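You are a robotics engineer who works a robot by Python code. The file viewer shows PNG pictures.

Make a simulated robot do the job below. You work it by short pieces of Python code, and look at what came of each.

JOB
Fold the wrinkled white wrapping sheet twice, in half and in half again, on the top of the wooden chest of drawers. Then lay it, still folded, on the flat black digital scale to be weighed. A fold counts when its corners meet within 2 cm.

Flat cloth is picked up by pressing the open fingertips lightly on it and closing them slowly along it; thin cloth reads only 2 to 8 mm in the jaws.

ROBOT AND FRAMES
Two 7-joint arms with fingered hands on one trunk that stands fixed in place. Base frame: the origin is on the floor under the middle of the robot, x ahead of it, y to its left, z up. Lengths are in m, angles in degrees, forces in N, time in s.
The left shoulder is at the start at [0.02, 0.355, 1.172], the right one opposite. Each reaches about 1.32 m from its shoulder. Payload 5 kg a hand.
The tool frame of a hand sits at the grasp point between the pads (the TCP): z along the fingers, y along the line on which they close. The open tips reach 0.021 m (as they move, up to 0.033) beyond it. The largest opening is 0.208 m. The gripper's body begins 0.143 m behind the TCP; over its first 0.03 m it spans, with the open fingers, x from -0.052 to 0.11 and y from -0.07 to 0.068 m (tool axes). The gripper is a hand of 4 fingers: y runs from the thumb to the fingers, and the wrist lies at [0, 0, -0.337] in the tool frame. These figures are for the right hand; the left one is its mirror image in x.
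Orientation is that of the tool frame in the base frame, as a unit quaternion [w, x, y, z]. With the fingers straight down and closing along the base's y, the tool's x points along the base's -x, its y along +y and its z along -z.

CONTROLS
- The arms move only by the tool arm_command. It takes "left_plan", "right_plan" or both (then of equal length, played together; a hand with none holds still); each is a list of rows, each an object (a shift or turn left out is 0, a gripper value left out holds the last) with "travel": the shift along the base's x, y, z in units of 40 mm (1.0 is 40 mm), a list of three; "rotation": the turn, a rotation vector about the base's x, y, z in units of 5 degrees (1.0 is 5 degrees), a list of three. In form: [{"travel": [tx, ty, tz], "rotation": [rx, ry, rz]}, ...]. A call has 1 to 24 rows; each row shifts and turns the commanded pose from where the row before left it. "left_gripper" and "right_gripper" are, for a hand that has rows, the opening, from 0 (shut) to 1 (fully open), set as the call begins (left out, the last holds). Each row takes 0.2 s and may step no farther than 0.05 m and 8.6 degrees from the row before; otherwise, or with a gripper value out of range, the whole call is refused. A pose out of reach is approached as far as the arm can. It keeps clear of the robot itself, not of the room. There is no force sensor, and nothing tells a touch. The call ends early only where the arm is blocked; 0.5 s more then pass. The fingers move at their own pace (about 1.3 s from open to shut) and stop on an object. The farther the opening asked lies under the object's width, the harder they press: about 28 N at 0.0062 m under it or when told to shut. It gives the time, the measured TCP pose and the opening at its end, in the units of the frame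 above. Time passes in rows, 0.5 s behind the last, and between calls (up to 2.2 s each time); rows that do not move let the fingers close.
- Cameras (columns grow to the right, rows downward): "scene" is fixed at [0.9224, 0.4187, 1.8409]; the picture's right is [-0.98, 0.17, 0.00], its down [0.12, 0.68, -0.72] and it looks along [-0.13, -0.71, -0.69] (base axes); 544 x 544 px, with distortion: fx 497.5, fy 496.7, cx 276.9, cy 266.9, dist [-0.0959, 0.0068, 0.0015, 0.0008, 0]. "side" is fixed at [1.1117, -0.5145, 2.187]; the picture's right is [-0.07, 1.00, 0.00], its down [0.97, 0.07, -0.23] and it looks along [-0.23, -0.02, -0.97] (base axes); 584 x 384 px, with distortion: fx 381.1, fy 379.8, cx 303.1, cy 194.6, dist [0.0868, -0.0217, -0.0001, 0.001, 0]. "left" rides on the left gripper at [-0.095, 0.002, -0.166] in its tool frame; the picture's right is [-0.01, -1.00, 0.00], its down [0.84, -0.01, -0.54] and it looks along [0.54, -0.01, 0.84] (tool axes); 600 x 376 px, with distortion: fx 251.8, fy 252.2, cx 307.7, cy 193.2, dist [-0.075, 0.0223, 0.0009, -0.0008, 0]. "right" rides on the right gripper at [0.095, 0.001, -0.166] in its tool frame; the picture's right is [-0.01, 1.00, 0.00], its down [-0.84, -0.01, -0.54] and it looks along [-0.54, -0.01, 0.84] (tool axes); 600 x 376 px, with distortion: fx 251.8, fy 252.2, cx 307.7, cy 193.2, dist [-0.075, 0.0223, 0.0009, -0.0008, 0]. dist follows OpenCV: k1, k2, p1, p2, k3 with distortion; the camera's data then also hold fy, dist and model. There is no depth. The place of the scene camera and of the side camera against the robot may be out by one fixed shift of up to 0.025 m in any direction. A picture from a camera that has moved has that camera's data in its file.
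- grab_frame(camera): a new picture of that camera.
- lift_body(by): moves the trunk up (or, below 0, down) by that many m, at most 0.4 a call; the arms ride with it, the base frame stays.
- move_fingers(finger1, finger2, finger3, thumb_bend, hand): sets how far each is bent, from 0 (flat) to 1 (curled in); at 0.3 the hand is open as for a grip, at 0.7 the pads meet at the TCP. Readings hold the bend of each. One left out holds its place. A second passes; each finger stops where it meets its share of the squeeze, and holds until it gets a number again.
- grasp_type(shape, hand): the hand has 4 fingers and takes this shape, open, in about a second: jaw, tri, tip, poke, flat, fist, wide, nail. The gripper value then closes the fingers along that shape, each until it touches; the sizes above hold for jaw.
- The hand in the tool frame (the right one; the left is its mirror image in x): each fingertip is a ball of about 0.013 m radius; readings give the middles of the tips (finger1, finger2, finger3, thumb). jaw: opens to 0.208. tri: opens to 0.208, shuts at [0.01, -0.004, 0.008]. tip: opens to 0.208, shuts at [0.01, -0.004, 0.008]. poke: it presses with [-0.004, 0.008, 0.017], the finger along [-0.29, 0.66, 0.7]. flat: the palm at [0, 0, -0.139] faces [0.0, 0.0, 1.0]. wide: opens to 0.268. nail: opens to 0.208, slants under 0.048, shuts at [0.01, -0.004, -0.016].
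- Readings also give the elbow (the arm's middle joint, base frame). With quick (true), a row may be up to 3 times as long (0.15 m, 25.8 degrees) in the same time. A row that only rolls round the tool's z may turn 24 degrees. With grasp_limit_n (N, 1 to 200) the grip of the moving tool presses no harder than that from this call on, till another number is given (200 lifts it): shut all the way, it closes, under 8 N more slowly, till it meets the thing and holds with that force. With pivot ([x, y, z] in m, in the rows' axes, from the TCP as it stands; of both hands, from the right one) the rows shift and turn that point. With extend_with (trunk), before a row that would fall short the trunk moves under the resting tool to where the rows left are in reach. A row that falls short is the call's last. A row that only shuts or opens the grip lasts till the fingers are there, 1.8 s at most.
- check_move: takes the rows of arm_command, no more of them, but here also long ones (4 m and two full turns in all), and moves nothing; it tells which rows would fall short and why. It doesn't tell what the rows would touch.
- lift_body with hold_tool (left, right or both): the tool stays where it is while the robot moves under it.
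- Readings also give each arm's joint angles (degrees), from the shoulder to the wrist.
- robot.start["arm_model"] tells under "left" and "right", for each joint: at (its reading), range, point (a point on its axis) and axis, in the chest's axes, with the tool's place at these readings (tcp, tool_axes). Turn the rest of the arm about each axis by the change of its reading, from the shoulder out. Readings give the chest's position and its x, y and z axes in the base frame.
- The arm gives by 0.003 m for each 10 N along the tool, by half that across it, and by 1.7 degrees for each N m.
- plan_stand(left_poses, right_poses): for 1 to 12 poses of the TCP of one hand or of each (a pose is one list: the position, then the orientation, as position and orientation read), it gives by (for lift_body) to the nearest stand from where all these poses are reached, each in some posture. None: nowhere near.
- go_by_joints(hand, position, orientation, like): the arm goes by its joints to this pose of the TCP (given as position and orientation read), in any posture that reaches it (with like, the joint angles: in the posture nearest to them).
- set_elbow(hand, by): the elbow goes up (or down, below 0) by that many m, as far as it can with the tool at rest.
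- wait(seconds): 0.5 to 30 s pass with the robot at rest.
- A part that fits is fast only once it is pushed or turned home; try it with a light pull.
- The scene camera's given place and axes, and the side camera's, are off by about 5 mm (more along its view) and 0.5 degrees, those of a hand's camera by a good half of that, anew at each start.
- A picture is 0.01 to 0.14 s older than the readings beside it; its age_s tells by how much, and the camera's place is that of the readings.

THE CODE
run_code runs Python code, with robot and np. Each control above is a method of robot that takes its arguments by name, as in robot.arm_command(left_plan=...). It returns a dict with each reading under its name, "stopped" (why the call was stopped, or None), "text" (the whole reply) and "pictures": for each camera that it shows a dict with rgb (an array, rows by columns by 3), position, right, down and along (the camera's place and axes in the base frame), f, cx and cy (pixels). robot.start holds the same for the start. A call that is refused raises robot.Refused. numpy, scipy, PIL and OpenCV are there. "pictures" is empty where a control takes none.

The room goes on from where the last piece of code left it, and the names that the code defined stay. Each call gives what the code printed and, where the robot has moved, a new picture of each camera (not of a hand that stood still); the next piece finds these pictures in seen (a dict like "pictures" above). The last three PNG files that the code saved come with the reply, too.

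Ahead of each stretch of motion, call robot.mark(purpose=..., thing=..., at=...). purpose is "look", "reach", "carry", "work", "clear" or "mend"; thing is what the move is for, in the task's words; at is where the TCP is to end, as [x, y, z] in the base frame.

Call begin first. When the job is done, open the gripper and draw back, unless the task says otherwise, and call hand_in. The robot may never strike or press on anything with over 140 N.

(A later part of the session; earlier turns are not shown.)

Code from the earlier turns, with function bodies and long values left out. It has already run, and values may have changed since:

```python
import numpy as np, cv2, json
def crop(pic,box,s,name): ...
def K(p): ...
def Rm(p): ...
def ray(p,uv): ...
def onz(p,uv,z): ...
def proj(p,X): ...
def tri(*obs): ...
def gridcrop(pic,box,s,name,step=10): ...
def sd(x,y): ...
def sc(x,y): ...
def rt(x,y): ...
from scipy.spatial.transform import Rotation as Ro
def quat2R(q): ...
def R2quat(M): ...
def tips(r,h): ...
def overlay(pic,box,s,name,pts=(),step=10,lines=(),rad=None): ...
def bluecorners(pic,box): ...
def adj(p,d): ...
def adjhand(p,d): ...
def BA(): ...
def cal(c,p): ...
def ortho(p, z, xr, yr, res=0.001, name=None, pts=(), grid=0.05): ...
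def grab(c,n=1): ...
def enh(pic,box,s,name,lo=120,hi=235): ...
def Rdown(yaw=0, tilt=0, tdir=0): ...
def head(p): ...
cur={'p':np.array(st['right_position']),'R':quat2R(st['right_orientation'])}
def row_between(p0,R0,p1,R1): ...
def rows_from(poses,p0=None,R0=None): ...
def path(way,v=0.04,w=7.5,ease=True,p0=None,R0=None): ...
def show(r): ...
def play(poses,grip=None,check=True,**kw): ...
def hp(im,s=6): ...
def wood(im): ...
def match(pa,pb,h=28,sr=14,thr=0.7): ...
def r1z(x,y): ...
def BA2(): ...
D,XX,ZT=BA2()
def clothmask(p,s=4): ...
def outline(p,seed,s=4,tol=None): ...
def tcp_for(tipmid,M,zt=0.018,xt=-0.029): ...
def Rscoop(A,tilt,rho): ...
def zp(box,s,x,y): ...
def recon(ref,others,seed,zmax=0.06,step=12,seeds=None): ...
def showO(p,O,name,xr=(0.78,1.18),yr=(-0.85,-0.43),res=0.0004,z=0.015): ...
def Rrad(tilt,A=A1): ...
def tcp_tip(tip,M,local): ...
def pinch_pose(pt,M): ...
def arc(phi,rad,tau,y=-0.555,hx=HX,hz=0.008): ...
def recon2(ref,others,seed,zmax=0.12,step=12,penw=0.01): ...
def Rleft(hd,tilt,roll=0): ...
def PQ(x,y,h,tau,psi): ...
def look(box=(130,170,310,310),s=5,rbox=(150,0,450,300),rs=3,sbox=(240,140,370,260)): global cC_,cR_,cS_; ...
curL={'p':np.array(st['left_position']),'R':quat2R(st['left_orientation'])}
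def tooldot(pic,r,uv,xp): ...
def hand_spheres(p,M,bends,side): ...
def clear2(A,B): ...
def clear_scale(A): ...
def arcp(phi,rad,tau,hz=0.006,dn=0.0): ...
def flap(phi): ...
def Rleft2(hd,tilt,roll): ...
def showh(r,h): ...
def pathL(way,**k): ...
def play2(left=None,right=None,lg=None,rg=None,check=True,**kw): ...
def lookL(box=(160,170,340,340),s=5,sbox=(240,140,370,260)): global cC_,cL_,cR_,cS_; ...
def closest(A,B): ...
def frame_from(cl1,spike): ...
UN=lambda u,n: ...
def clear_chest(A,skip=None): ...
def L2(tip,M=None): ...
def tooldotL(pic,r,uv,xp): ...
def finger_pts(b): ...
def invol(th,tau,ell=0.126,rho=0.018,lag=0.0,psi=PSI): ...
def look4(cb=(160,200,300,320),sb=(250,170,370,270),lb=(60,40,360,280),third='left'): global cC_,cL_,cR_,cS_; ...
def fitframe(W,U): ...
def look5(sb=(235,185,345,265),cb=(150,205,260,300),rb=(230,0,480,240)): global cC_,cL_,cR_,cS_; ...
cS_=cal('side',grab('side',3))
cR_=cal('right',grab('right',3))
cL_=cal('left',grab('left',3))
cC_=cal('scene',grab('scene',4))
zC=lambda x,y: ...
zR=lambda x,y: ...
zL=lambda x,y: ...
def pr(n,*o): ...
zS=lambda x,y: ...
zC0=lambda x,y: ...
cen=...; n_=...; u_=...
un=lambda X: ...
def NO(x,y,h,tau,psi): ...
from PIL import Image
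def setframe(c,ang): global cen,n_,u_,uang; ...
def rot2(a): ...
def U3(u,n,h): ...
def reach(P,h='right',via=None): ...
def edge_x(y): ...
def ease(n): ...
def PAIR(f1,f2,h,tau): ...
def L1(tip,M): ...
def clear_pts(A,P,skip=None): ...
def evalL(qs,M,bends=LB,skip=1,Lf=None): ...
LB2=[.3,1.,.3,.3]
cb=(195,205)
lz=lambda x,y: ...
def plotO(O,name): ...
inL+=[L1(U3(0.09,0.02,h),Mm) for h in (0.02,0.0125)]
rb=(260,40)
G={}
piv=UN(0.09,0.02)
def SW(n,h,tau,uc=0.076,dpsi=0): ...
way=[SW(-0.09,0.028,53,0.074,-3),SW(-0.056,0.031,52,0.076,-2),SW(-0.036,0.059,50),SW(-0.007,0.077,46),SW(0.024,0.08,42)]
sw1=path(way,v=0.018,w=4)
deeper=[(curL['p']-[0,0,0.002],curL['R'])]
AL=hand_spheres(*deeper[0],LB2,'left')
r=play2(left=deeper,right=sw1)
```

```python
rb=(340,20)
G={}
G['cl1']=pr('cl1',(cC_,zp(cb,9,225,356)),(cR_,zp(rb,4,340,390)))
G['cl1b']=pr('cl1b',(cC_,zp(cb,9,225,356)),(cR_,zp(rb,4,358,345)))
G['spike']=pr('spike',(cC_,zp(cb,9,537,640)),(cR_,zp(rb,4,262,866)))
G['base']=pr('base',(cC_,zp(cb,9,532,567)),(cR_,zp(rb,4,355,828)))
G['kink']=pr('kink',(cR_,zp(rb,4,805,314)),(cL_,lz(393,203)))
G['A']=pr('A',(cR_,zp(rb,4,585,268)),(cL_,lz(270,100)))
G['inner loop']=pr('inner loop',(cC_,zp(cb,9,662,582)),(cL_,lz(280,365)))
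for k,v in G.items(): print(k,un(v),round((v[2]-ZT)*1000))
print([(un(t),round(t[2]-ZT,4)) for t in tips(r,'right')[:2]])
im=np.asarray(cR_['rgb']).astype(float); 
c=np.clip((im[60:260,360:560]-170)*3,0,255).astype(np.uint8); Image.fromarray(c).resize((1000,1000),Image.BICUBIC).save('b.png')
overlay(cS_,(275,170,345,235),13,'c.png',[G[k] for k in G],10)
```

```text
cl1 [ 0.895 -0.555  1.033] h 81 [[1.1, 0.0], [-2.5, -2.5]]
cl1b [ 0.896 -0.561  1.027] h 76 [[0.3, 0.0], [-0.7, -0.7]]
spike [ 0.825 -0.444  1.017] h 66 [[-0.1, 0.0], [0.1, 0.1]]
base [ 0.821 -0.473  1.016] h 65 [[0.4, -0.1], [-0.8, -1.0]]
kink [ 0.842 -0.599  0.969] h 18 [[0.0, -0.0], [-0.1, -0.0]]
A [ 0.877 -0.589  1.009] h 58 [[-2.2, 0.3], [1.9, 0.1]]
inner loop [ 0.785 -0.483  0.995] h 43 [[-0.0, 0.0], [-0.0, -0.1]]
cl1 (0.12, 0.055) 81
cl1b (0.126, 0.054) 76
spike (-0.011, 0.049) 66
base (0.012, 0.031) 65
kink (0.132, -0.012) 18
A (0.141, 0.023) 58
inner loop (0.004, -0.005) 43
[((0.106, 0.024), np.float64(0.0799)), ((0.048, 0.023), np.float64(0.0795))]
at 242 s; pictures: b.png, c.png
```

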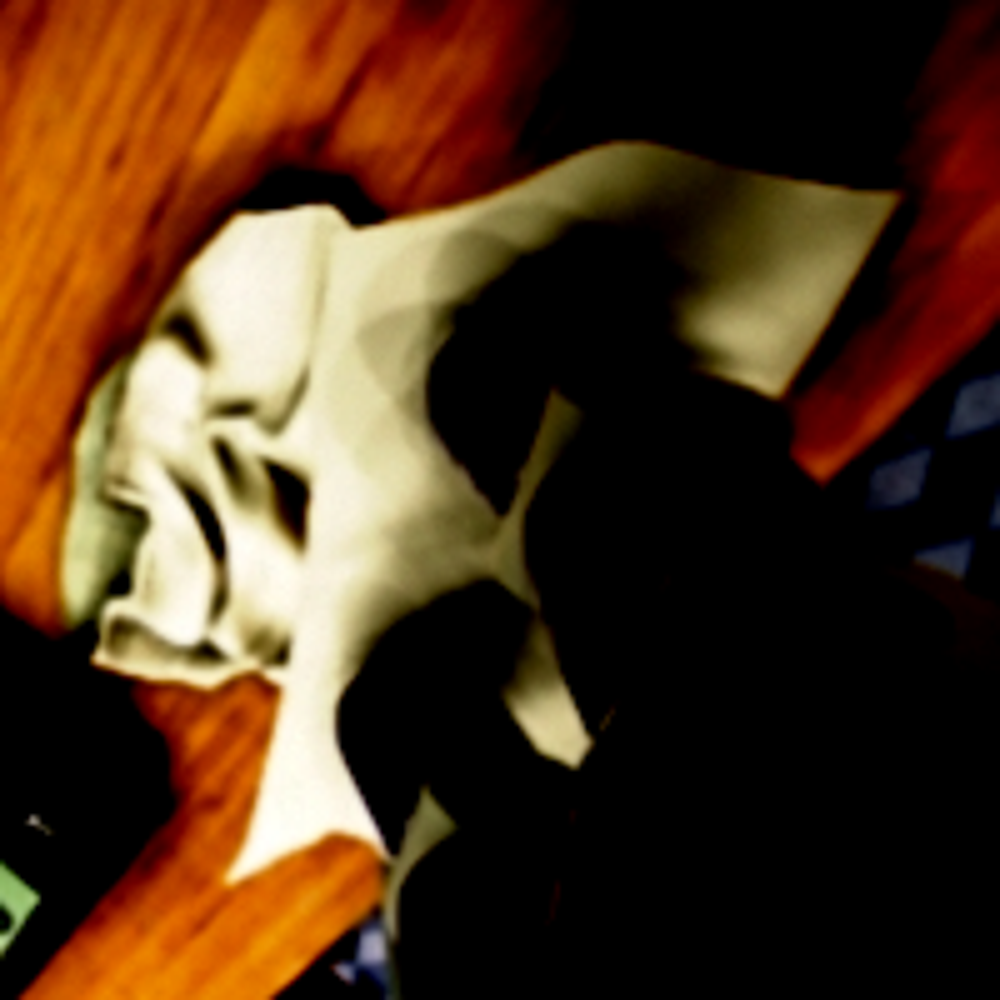

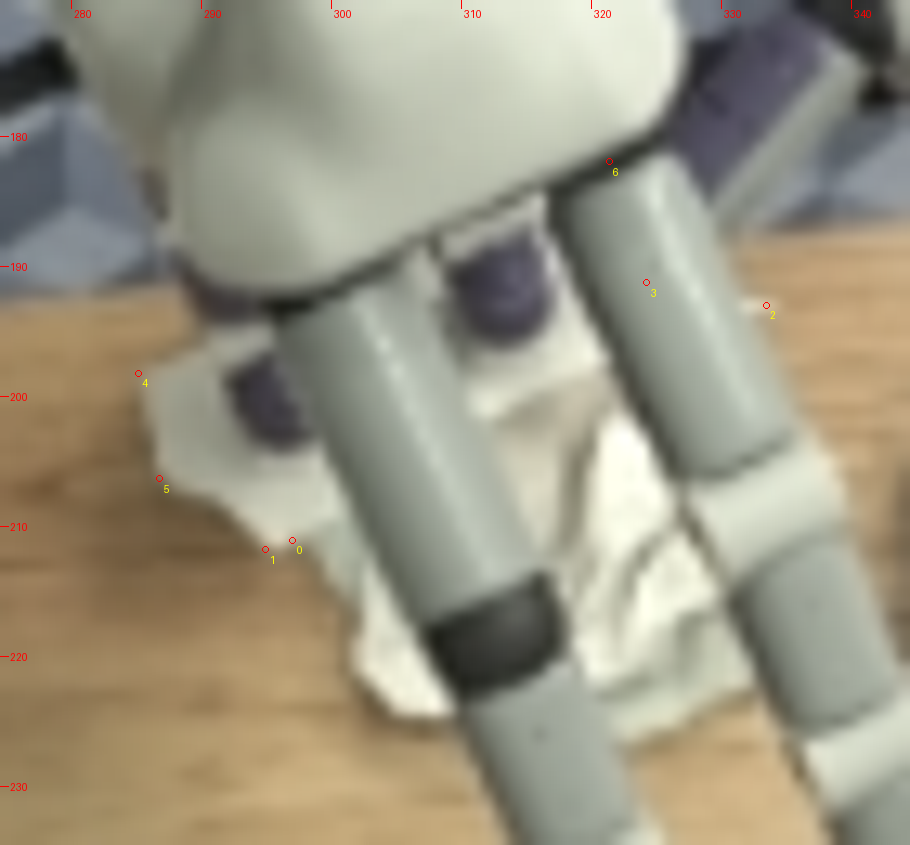

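```python
def PAIRn(f1,f2,h,tau): return PAIR(f1,f2,h,tau)
way=[PAIR((0.107,0.038),(0.049,0.032),0.072,40),PAIR((0.107,0.056),(0.050,0.045),0.054,37),PAIR((0.106,0.064),(0.050,0.051),0.042,35)]
sw2=path(way,v=0.011,w=4,ease=False)
AL=hand_spheres(curL['p'],curL['R'],LB2,'left')
print(len(sw2),[round(clear2(hand_spheres(p,M,[.3]*4,'right'),AL),3) for p,M in sw2])
robot.mark(purpose='work',thing='white wrapping sheet (second fold)',at=list(map(float,sw2[-1][0])))
r=play2(right=sw2)
if r:
    print([(un(t),round(t[2]-ZT,4)) for t in tips(r,'right')[:2]])
    look5(sb=(275,170,345,235),cb=(195,225,285,305),rb=(340,40,600,280))
```

```text
7 [np.float64(0.026), np.float64(0.023), np.float64(0.019), np.float64(0.015), np.float64(0.012), np.float64(0.009), np.float64(0.006)]
right t 243.6 stopped None p [0.9434, -0.4559, 1.0658] err mm [ 0.1 -0.2 -1.1] rot err [0.3 0.  0.2] gap 0.2078
  joints [-57.5, 133.1, 54.6, 73.1, -49.6, 55.3, -29.7] elbow [0.3447, -0.7052, 1.3505] bend [0.3, 0.3, 0.3, 0.3]
  tips [[0.8957, -0.5386, 0.9916], [0.856, -0.4963, 0.9918], [0.9982, -0.3665, 1.1259], [1.0379, -0.41, 1.1268]]
[((0.106, 0.064), np.float64(0.0404)), ((0.05, 0.05), np.float64(0.0405))]
at 244 s; pictures: scene, right, side, a.png, b.png, c.png
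```

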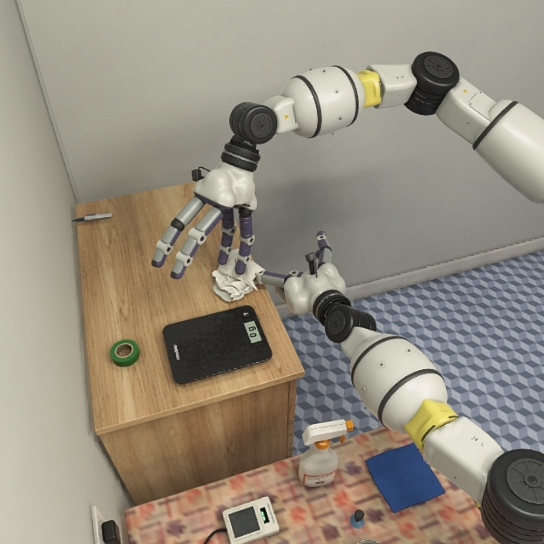

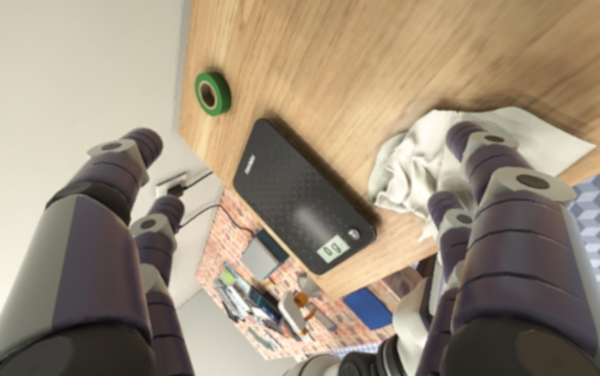

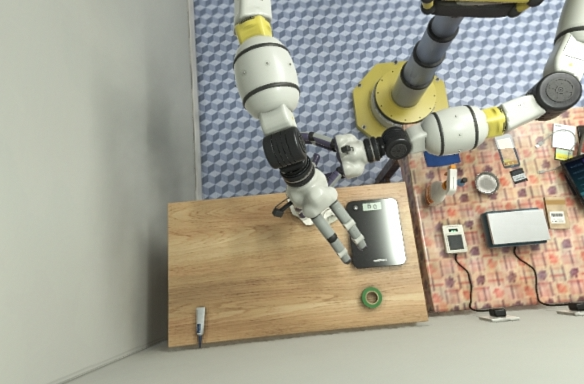

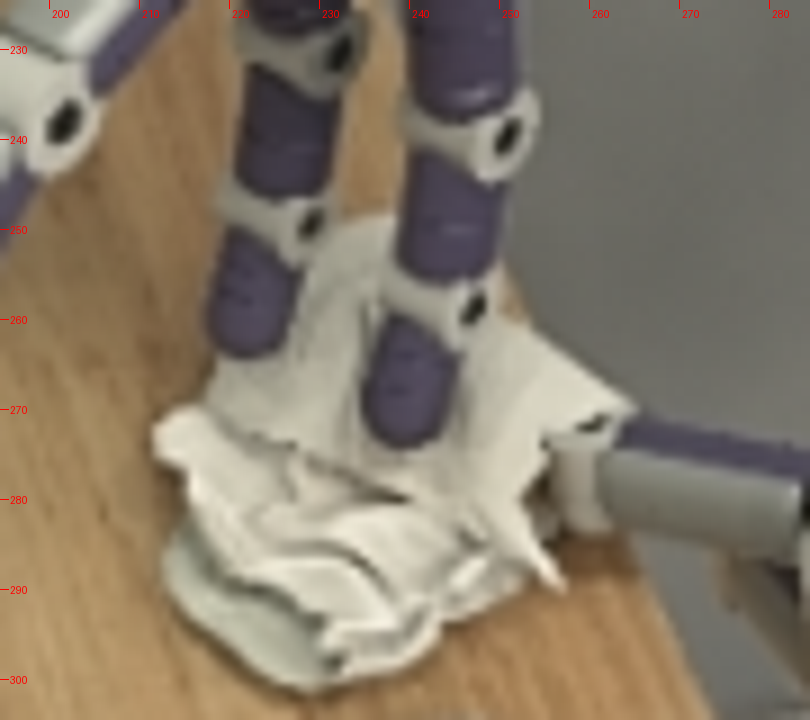

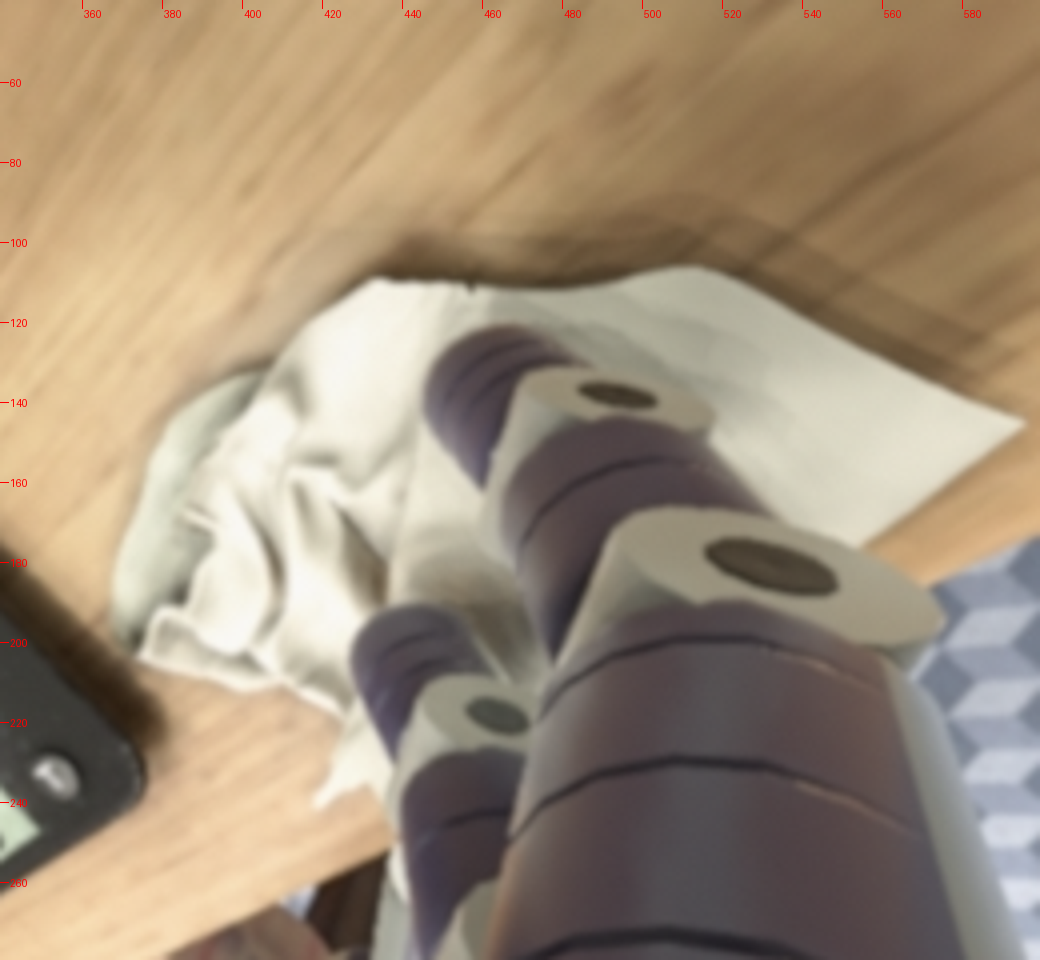

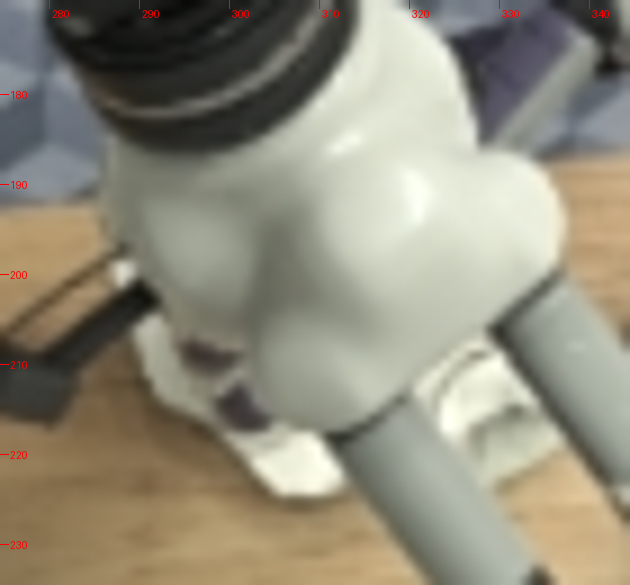

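```python
cb=(195,225); rb=(340,40)
G={}
G['cl1']=pr('cl1',(cC_,zp(cb,9,208,402)),(cR_,zp(rb,4,450,284)))
G['spike']=pr('spike',(cC_,zp(cb,9,565,590)),(cR_,zp(rb,4,315,806)))
G['A']=pr('A',(cC_,zp(cb,9,375,217)),(cR_,zp(rb,4,700,266)))
G['K1a']=pr('K1a',(cC_,zp(cb,9,153,435)),(cR_,zp(rb,4,372,279)))
G['kink']=np.ravel(onz(cR_,zp(rb,4,1026,424),ZT+0.012))
G['elbow']=np.ravel(onz(cC_,zp(cb,9,163,570),ZT+0.004)); G['elbowR']=np.ravel(onz(cR_,zp(rb,4,215,385),ZT+0.004)); G['K2']=np.ravel(onz(cR_,zp(rb,4,262,368),ZT+0.004))
G['edge mid']=pr('edge mid',(cC_,zp(cb,9,400,497)),(cR_,zp(rb,4,385,600)))
for k,v in G.items(): print(k,un(v),round((v[2]-ZT)*1000))
overlay(cC_,(205,245,265,305),15,'a.png',[G[k] for k in G],5)
overlay(cR_,(360,90,500,250),6,'b.png',[G[k] for k in G],10)
Image.fromarray(np.asarray(cL_['rgb']).astype(np.uint8)).resize((1200,752),Image.BICUBIC).save('c.png')
```

```text
cl1 [ 0.912 -0.537  0.964] h 12 [[-1.0, 0.2], [2.1, 2.5]]
spike [ 0.819 -0.439  0.971] h 20 [[-0.1, 0.1], [0.1, 0.2]]
A [ 0.875 -0.575  0.989] h 37 [[-7.6, 2.4], [21.8, 24.3]]
K1a [ 0.925 -0.526  0.964] h 13 [[0.2, -0.0], [-0.4, -0.5]]
edge mid [ 0.86  -0.486  0.966] h 15 [[-0.4, 0.2], [0.8, 1.0]]
cl1 (0.112, 0.079) 12
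spike (-0.018, 0.047) 20
A (0.127, 0.028) 37
K1a (0.109, 0.096) 13
kink (0.126, -0.011) 12
elbow (0.071, 0.12) 4
elbowR (0.07, 0.119) 4
K2 (0.079, 0.11) 4
edge mid (0.043, 0.059) 15
at 244 s; pictures: a.png, b.png, c.png
```

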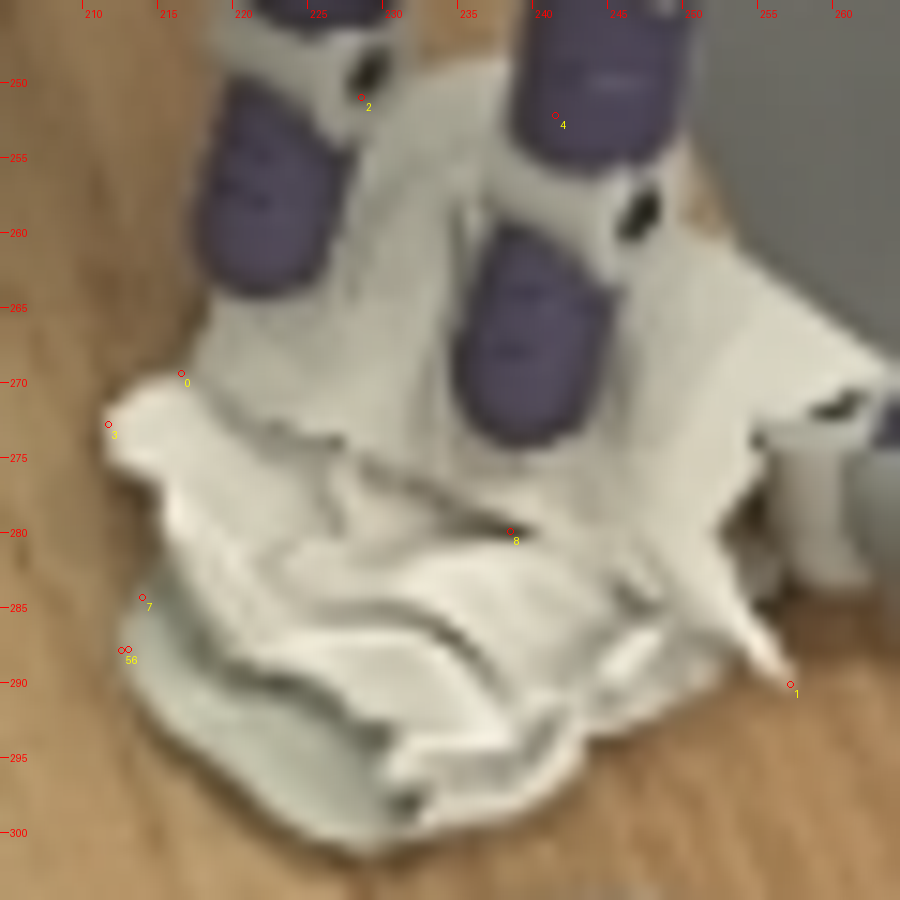

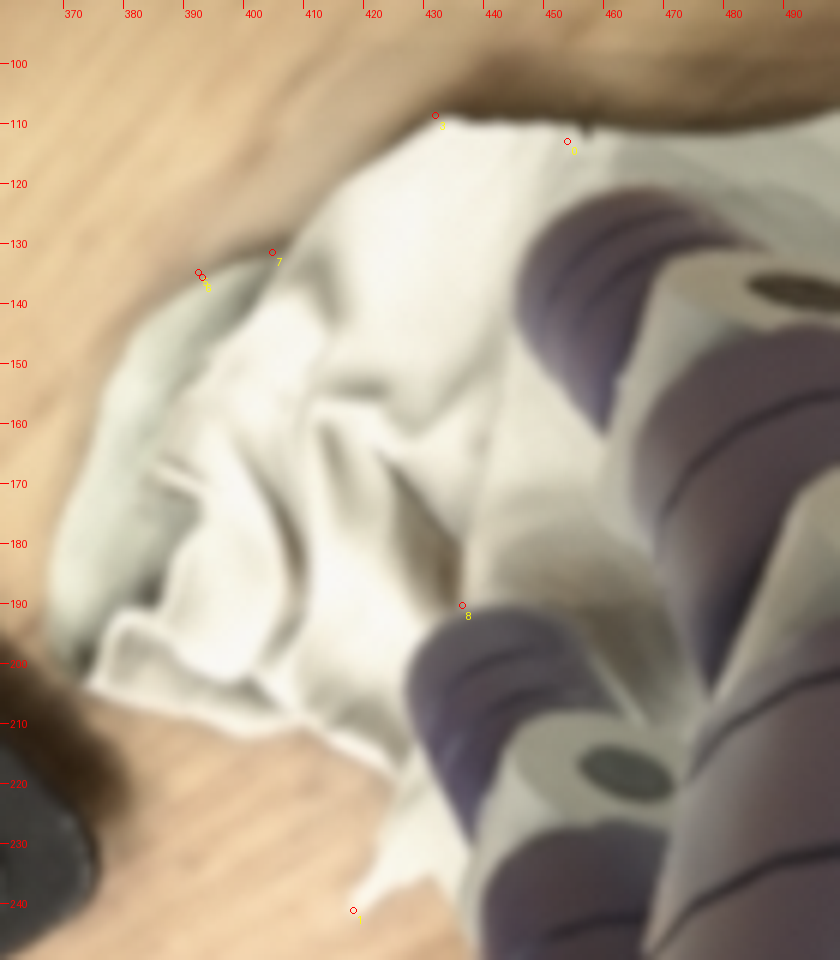

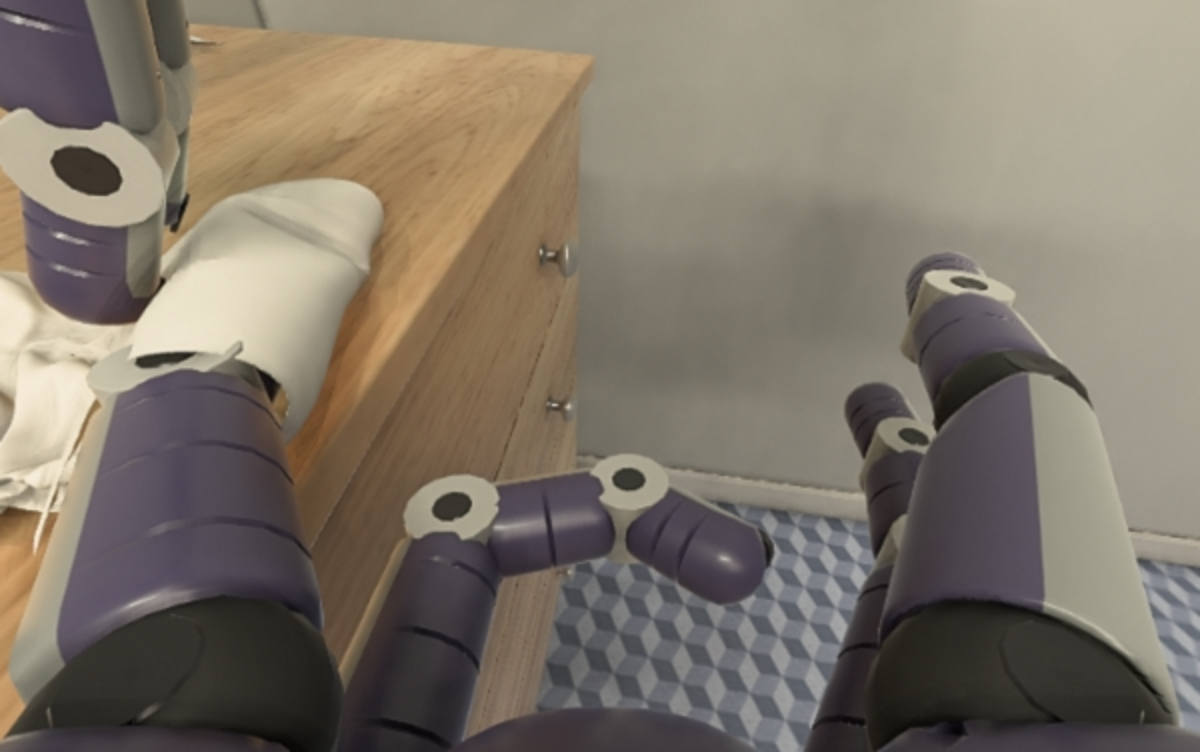

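```python
def PAIR3(f1,f2,tau):
    """finger1 tip at f1=(u,n,h); finger2 in the direction of f2"""
    a,b=U3(*f1),U3(*f2); d=b-a; psi=np.degrees(np.arctan2(d[1],d[0]))-90
    M=Rrad(tau,psi); el=np.arctan2(d[2],np.hypot(d[0],d[1]))
    ax=np.array([np.cos(np.radians(psi)),np.sin(np.radians(psi)),0]); M=Ro.from_rotvec(ax*el).as_matrix()@M
    return (a-M@np.array([.029,.117,.008]),M)
def RT(P): return [(un(P[0]+P[1]@np.array([sx*.029,.117,.008])),round((P[0]+P[1]@np.array([sx*.029,.117,.008]))[2]-ZT,3)) for sx in (1,-1)]
dn=[PAIR3((0.106,0.065,0.034),(0.05,0.052,0.040),34),PAIR3((0.106,0.066,0.026),(0.05,0.053,0.037),33),PAIR3((0.105,0.067,0.018),(0.05,0.055,0.034),32),PAIR3((0.105,0.068,0.013),(0.05,0.056,0.032),32)]
dr=[PAIR3((0.105-0.004*s,0.068+0.012*s,0.013),(0.05-0.003*s,0.056+0.004*s,0.032),32) for s in (0.25,0.65,1.0)]
deeper=[(curL['p']-[0,0,0.0012],curL['R'])]
AL=hand_spheres(*deeper[0],LB2,'left')
print([RT(P) for P in (dn[-1],dr[-1])],[round(clear2(hand_spheres(p,M,[.3]*4,'right'),AL),3) for p,M in dn+dr],min(clear_scale(hand_spheres(p,M,[.3]*4,'right')) for p,M in dn+dr))
robot.mark(purpose='work',thing='white wrapping sheet (line up the corners of the second fold)',at=list(map(float,dr[-1][0])))
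r=play2(left=deeper,right=dn+dr)
if r:
    print([(un(t),round(t[2]-ZT,4)) for t in tips(r,'right')[:2]],tips(r,'left')[0][2]-ZT)
    look5(sb=(275,170,345,235),cb=(195,225,285,305),rb=(340,40,600,280))
```

```text
[[((0.105, 0.068), np.float64(0.013)), ((0.051, 0.056), np.float64(0.032))], [((0.101, 0.08), np.float64(0.013)), ((0.049, 0.061), np.float64(0.031))]] [np.float64(0.007), np.float64(0.006), np.float64(0.006), np.float64(0.006), np.float64(0.007), np.float64(0.009), np.float64(0.01)] 0.08233897737061167
NOT IN REACH right hand would fall short: row 7 (row 7: joint 1, 2 at its end (1 is at the shoulder); short by 0.006 m and 3.0 degrees; another posture of the arm reaches the last pose; with extend_with the robot looks for a place from which the rows are in reach)
left fingertips at the last pose, as now bent (base frame): [[0.85, -0.548, 0.96], [0.677, -0.505, 0.929], [0.62, -0.602, 0.916], [0.618, -0.615, 0.973]]
right fingertips at the last pose, as now bent (base frame): [[0.907, -0.526, 0.964], [0.865, -0.491, 0.982], [1.022, -0.363, 1.099], [1.065, -0.4, 1.081]]
at 244 s; pictures: scene, side
```

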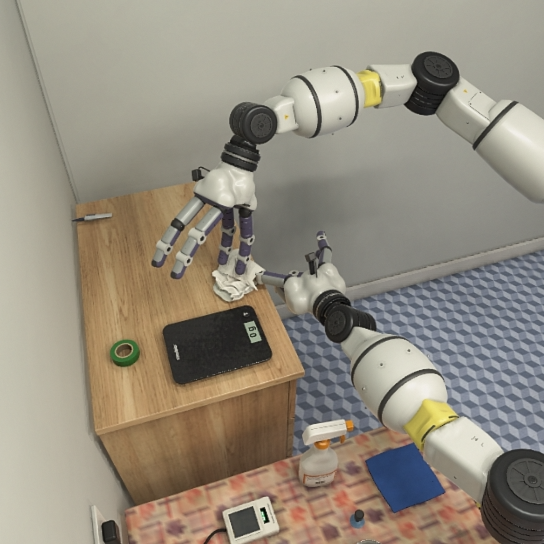

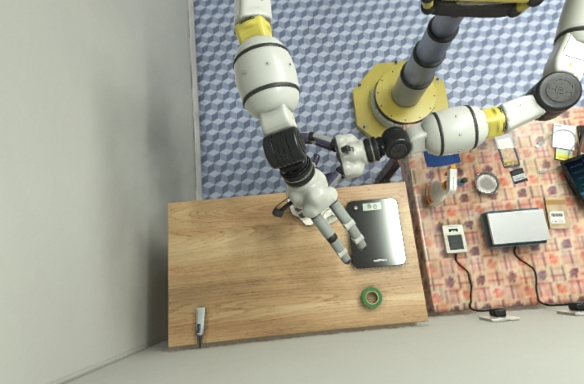

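```python
dn=[PAIR3((0.106,0.065,0.034),(0.05,0.053,0.040),35),PAIR3((0.106,0.066,0.026),(0.05,0.055,0.037),36),PAIR3((0.105,0.067,0.018),(0.05,0.057,0.034),36),PAIR3((0.105,0.068,0.013),(0.05,0.058,0.031),37)]
dr=[PAIR3((0.105-0.004*s,0.068+0.012*s,0.013),(0.05-0.003*s,0.058+0.007*s,0.031),37+s) for s in (0.25,0.65,1.0,1.5,2.0)]
print([round(clear2(hand_spheres(p,M,[.3]*4,'right'),AL),3) for p,M in dn+dr],robot.check_move(right_plan=rows_from(dn+dr))['text'][:200])
robot.mark(purpose='work',thing='white wrapping sheet (line up the corners of the second fold)',at=list(map(float,dr[2][0])))
r=play2(left=deeper,right=dn+dr[:3])
if r:
    print([(un(t),round(t[2]-ZT,4)) for t in tips(r,'right')[:2]],tips(r,'left')[0][2]-ZT)
    look5(sb=(275,170,345,235),cb=(195,225,285,305),rb=(340,40,600,280))
```

```text
[np.float64(0.007), np.float64(0.007), np.float64(0.008), np.float64(0.007), np.float64(0.008), np.float64(0.011), np.float64(0.013), np.float64(0.016), np.float64(0.019)] every row is in reach
right fingertips at the last pose, as now bent (base frame): [[0.915, -0.517, 0.964], [0.873, -0.482, 0.982], [1.024, -0.37, 1.121], [1.067, -0.406, 1.104]]
left t 245.6 stopped None p [0.7337, -0.5671, 0.9402] err mm [ 1.6 -0.6  0.1] rot err [ 0.1 -0.6 -0. ] gap 0.2269
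  joints [81.7, -14.7, -98.7, 60.8, -131.0, 4.1, -50.0] elbow [0.4972, 0.1935, 1.0954] bend [0.3, 1.0, 0.3, 0.3]
  tips [[0.8512, -0.5472, 0.9615], [0.6777, -0.5046, 0.9284], [0.6207, -0.6025, 0.9148], [0.6184, -0.615, 0.9721]]
right t 245.6 stopped None p [0.9655, -0.4636, 1.0493] err mm [-0.6 -1.6  1.6] rot err [-0.5  0.5  0. ] gap 0.2078
  joints [-66.3, 140.7, 52.6, 49.0, -23.7, 70.5, -44.1] elbow [0.4081, -0.6569, 1.3158] bend [0.3, 0.3, 0.3, 0.3]
  tips [[0.9046, -0.5284, 0.9661], [0.8675, -0.4888, 0.985], [1.03, -0.3885, 1.1186], [1.0695, -0.4288, 1.1017]]
[((0.102, 0.077), np.float64(0.0148)), ((0.049, 0.064), np.float64(0.0338))] 0.010229805178818663
at 246 s; pictures: scene, right, side, a.png, b.png, c.png
```

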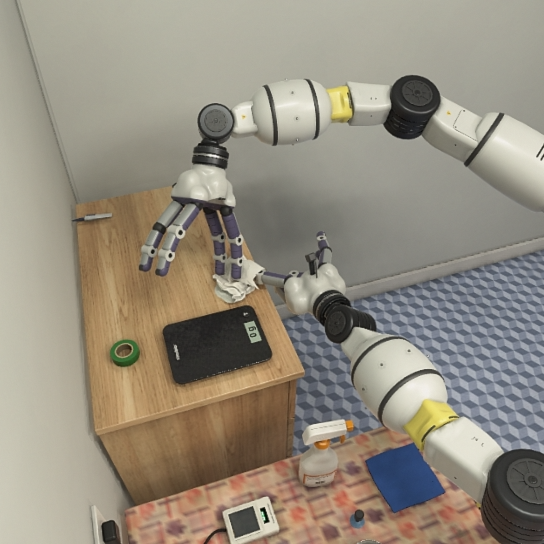

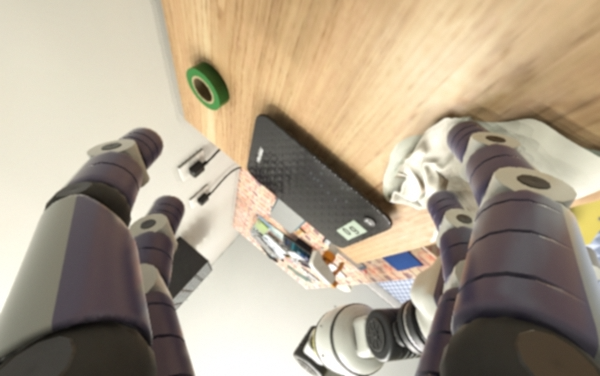

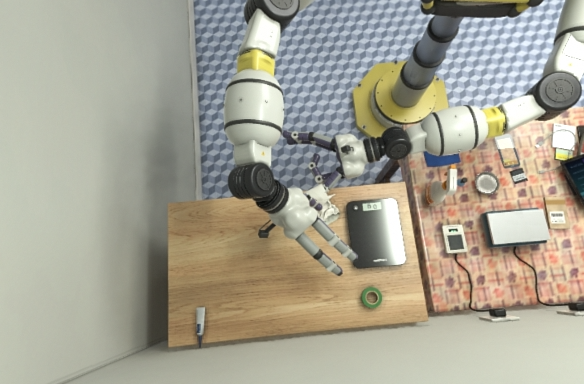

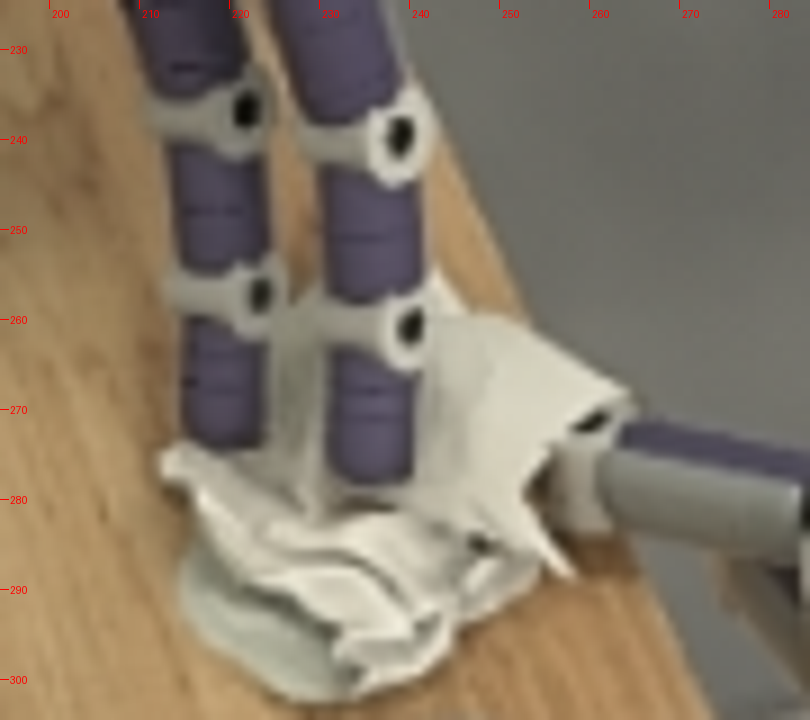

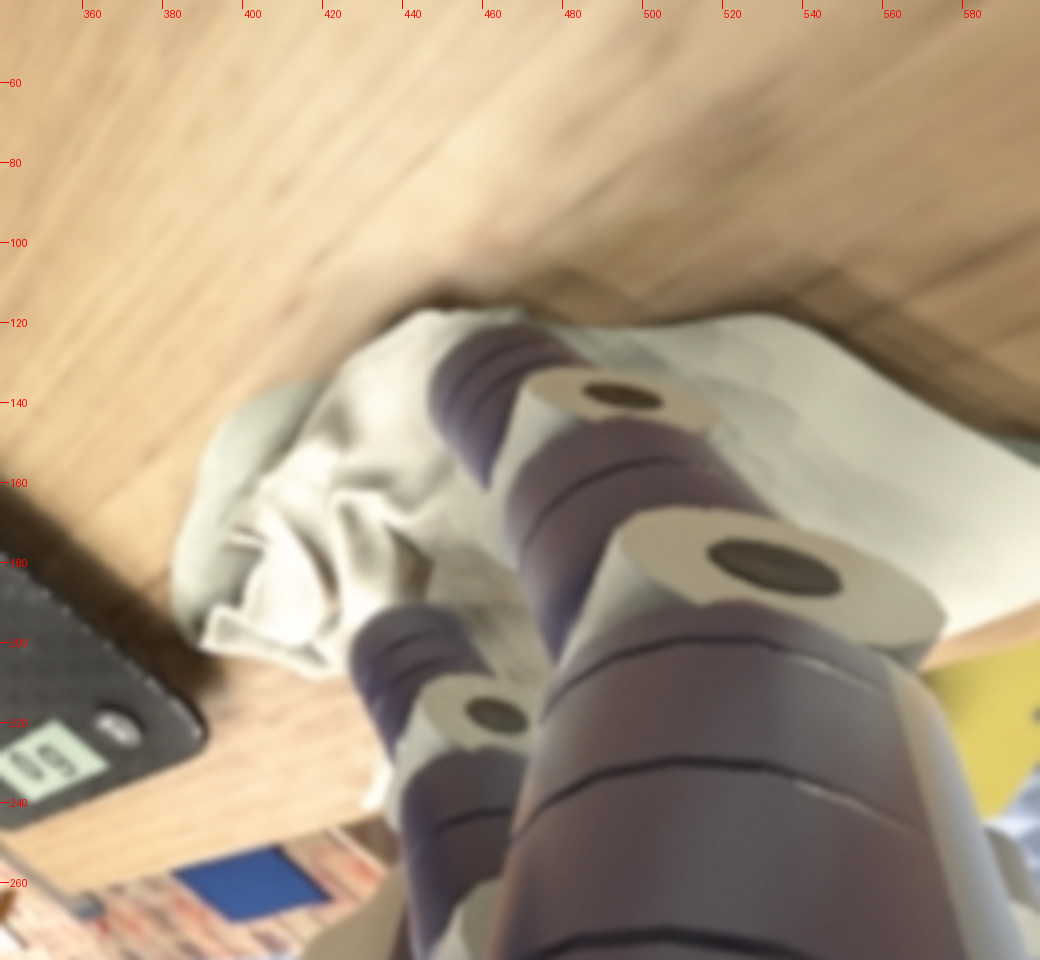

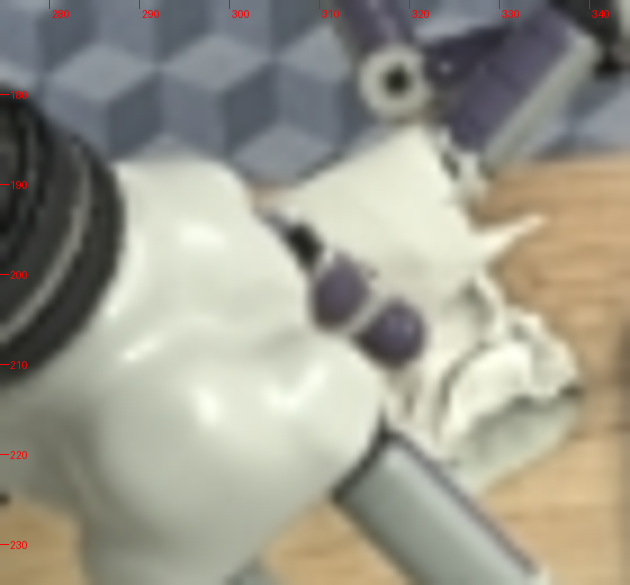

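```python
def enh(pic,box,s,name,lo=120,hi=255,pts=(),step=10):
    p2=dict(pic); p2['rgb']=np.clip((np.asarray(pic['rgb']).astype(float)-lo)*255/(hi-lo),0,255)
    return overlay(p2,box,s,name,pts,step)
cR_=cal('right',grab('right',5)); cC_=cal('scene',grab('scene',6))
enh(cR_,(390,100,530,220),8,'b.png',110,250)
enh(cC_,(205,250,265,305),16,'a.png',90,230,(),5)
Image.fromarray(np.asarray(cL_['rgb']).astype(np.uint8)).crop((0,40,260,300)).resize((1040,1040),Image.BICUBIC).save('c.png')
```

```text
at 246 s; pictures: b.png, a.png, c.png
```

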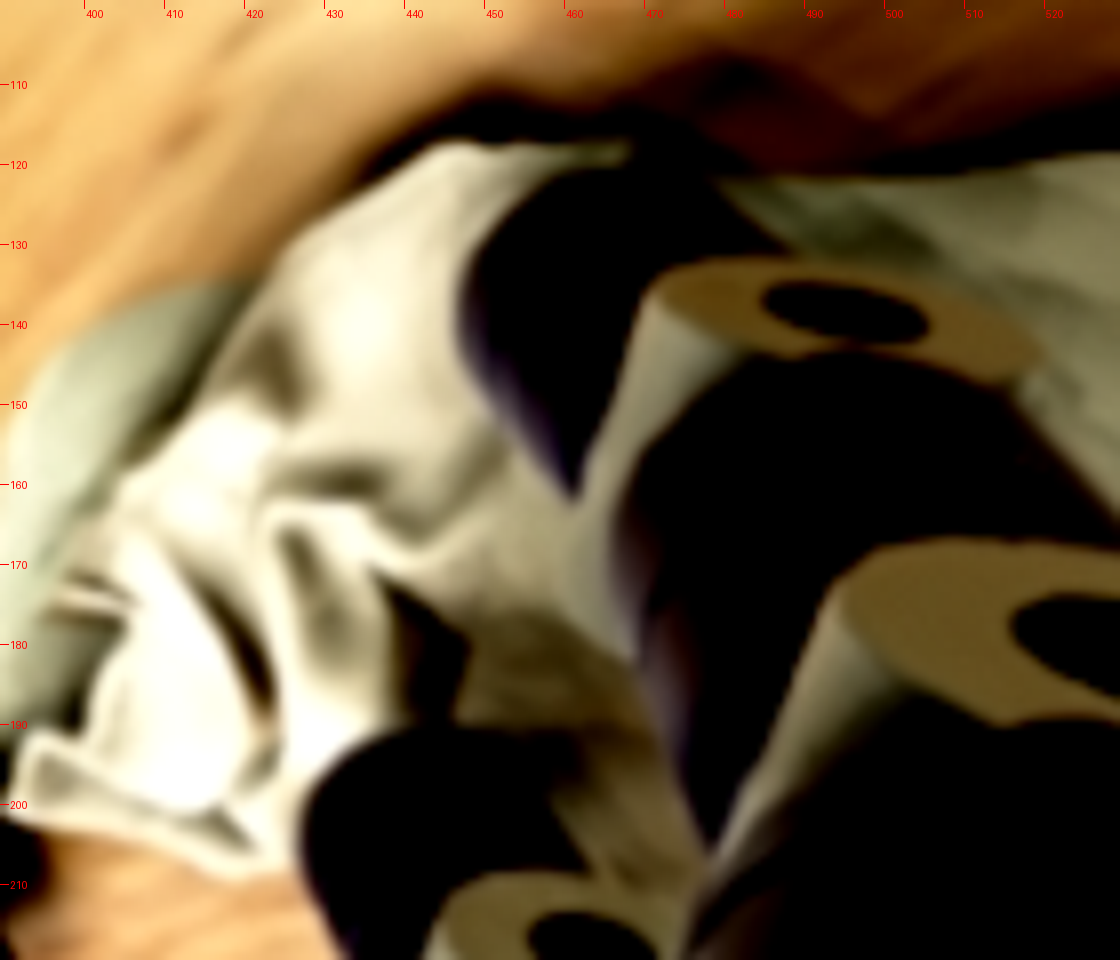

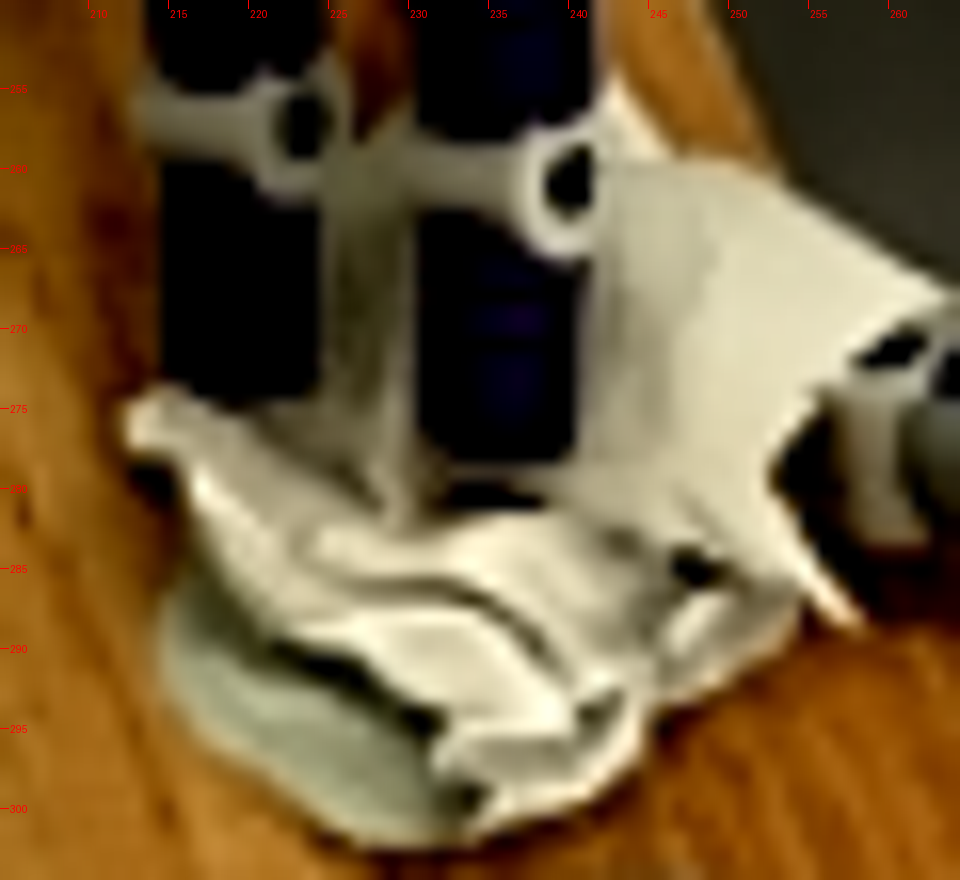

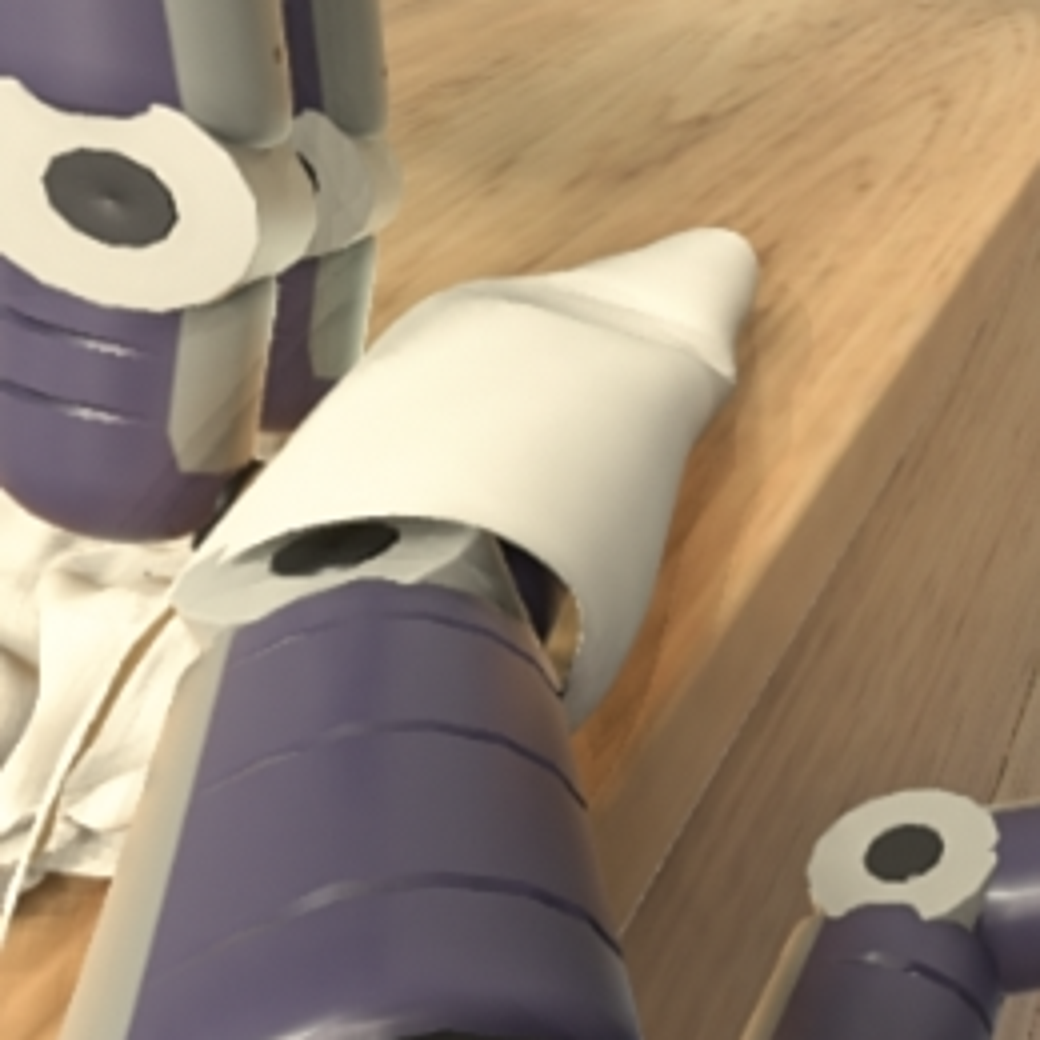

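```python
import inspect
look5()
print(uang,cen)
```

```text
-60.5 [ 0.78766225 -0.47780717]
at 246 s; pictures: a.png, b.png, c.png
```

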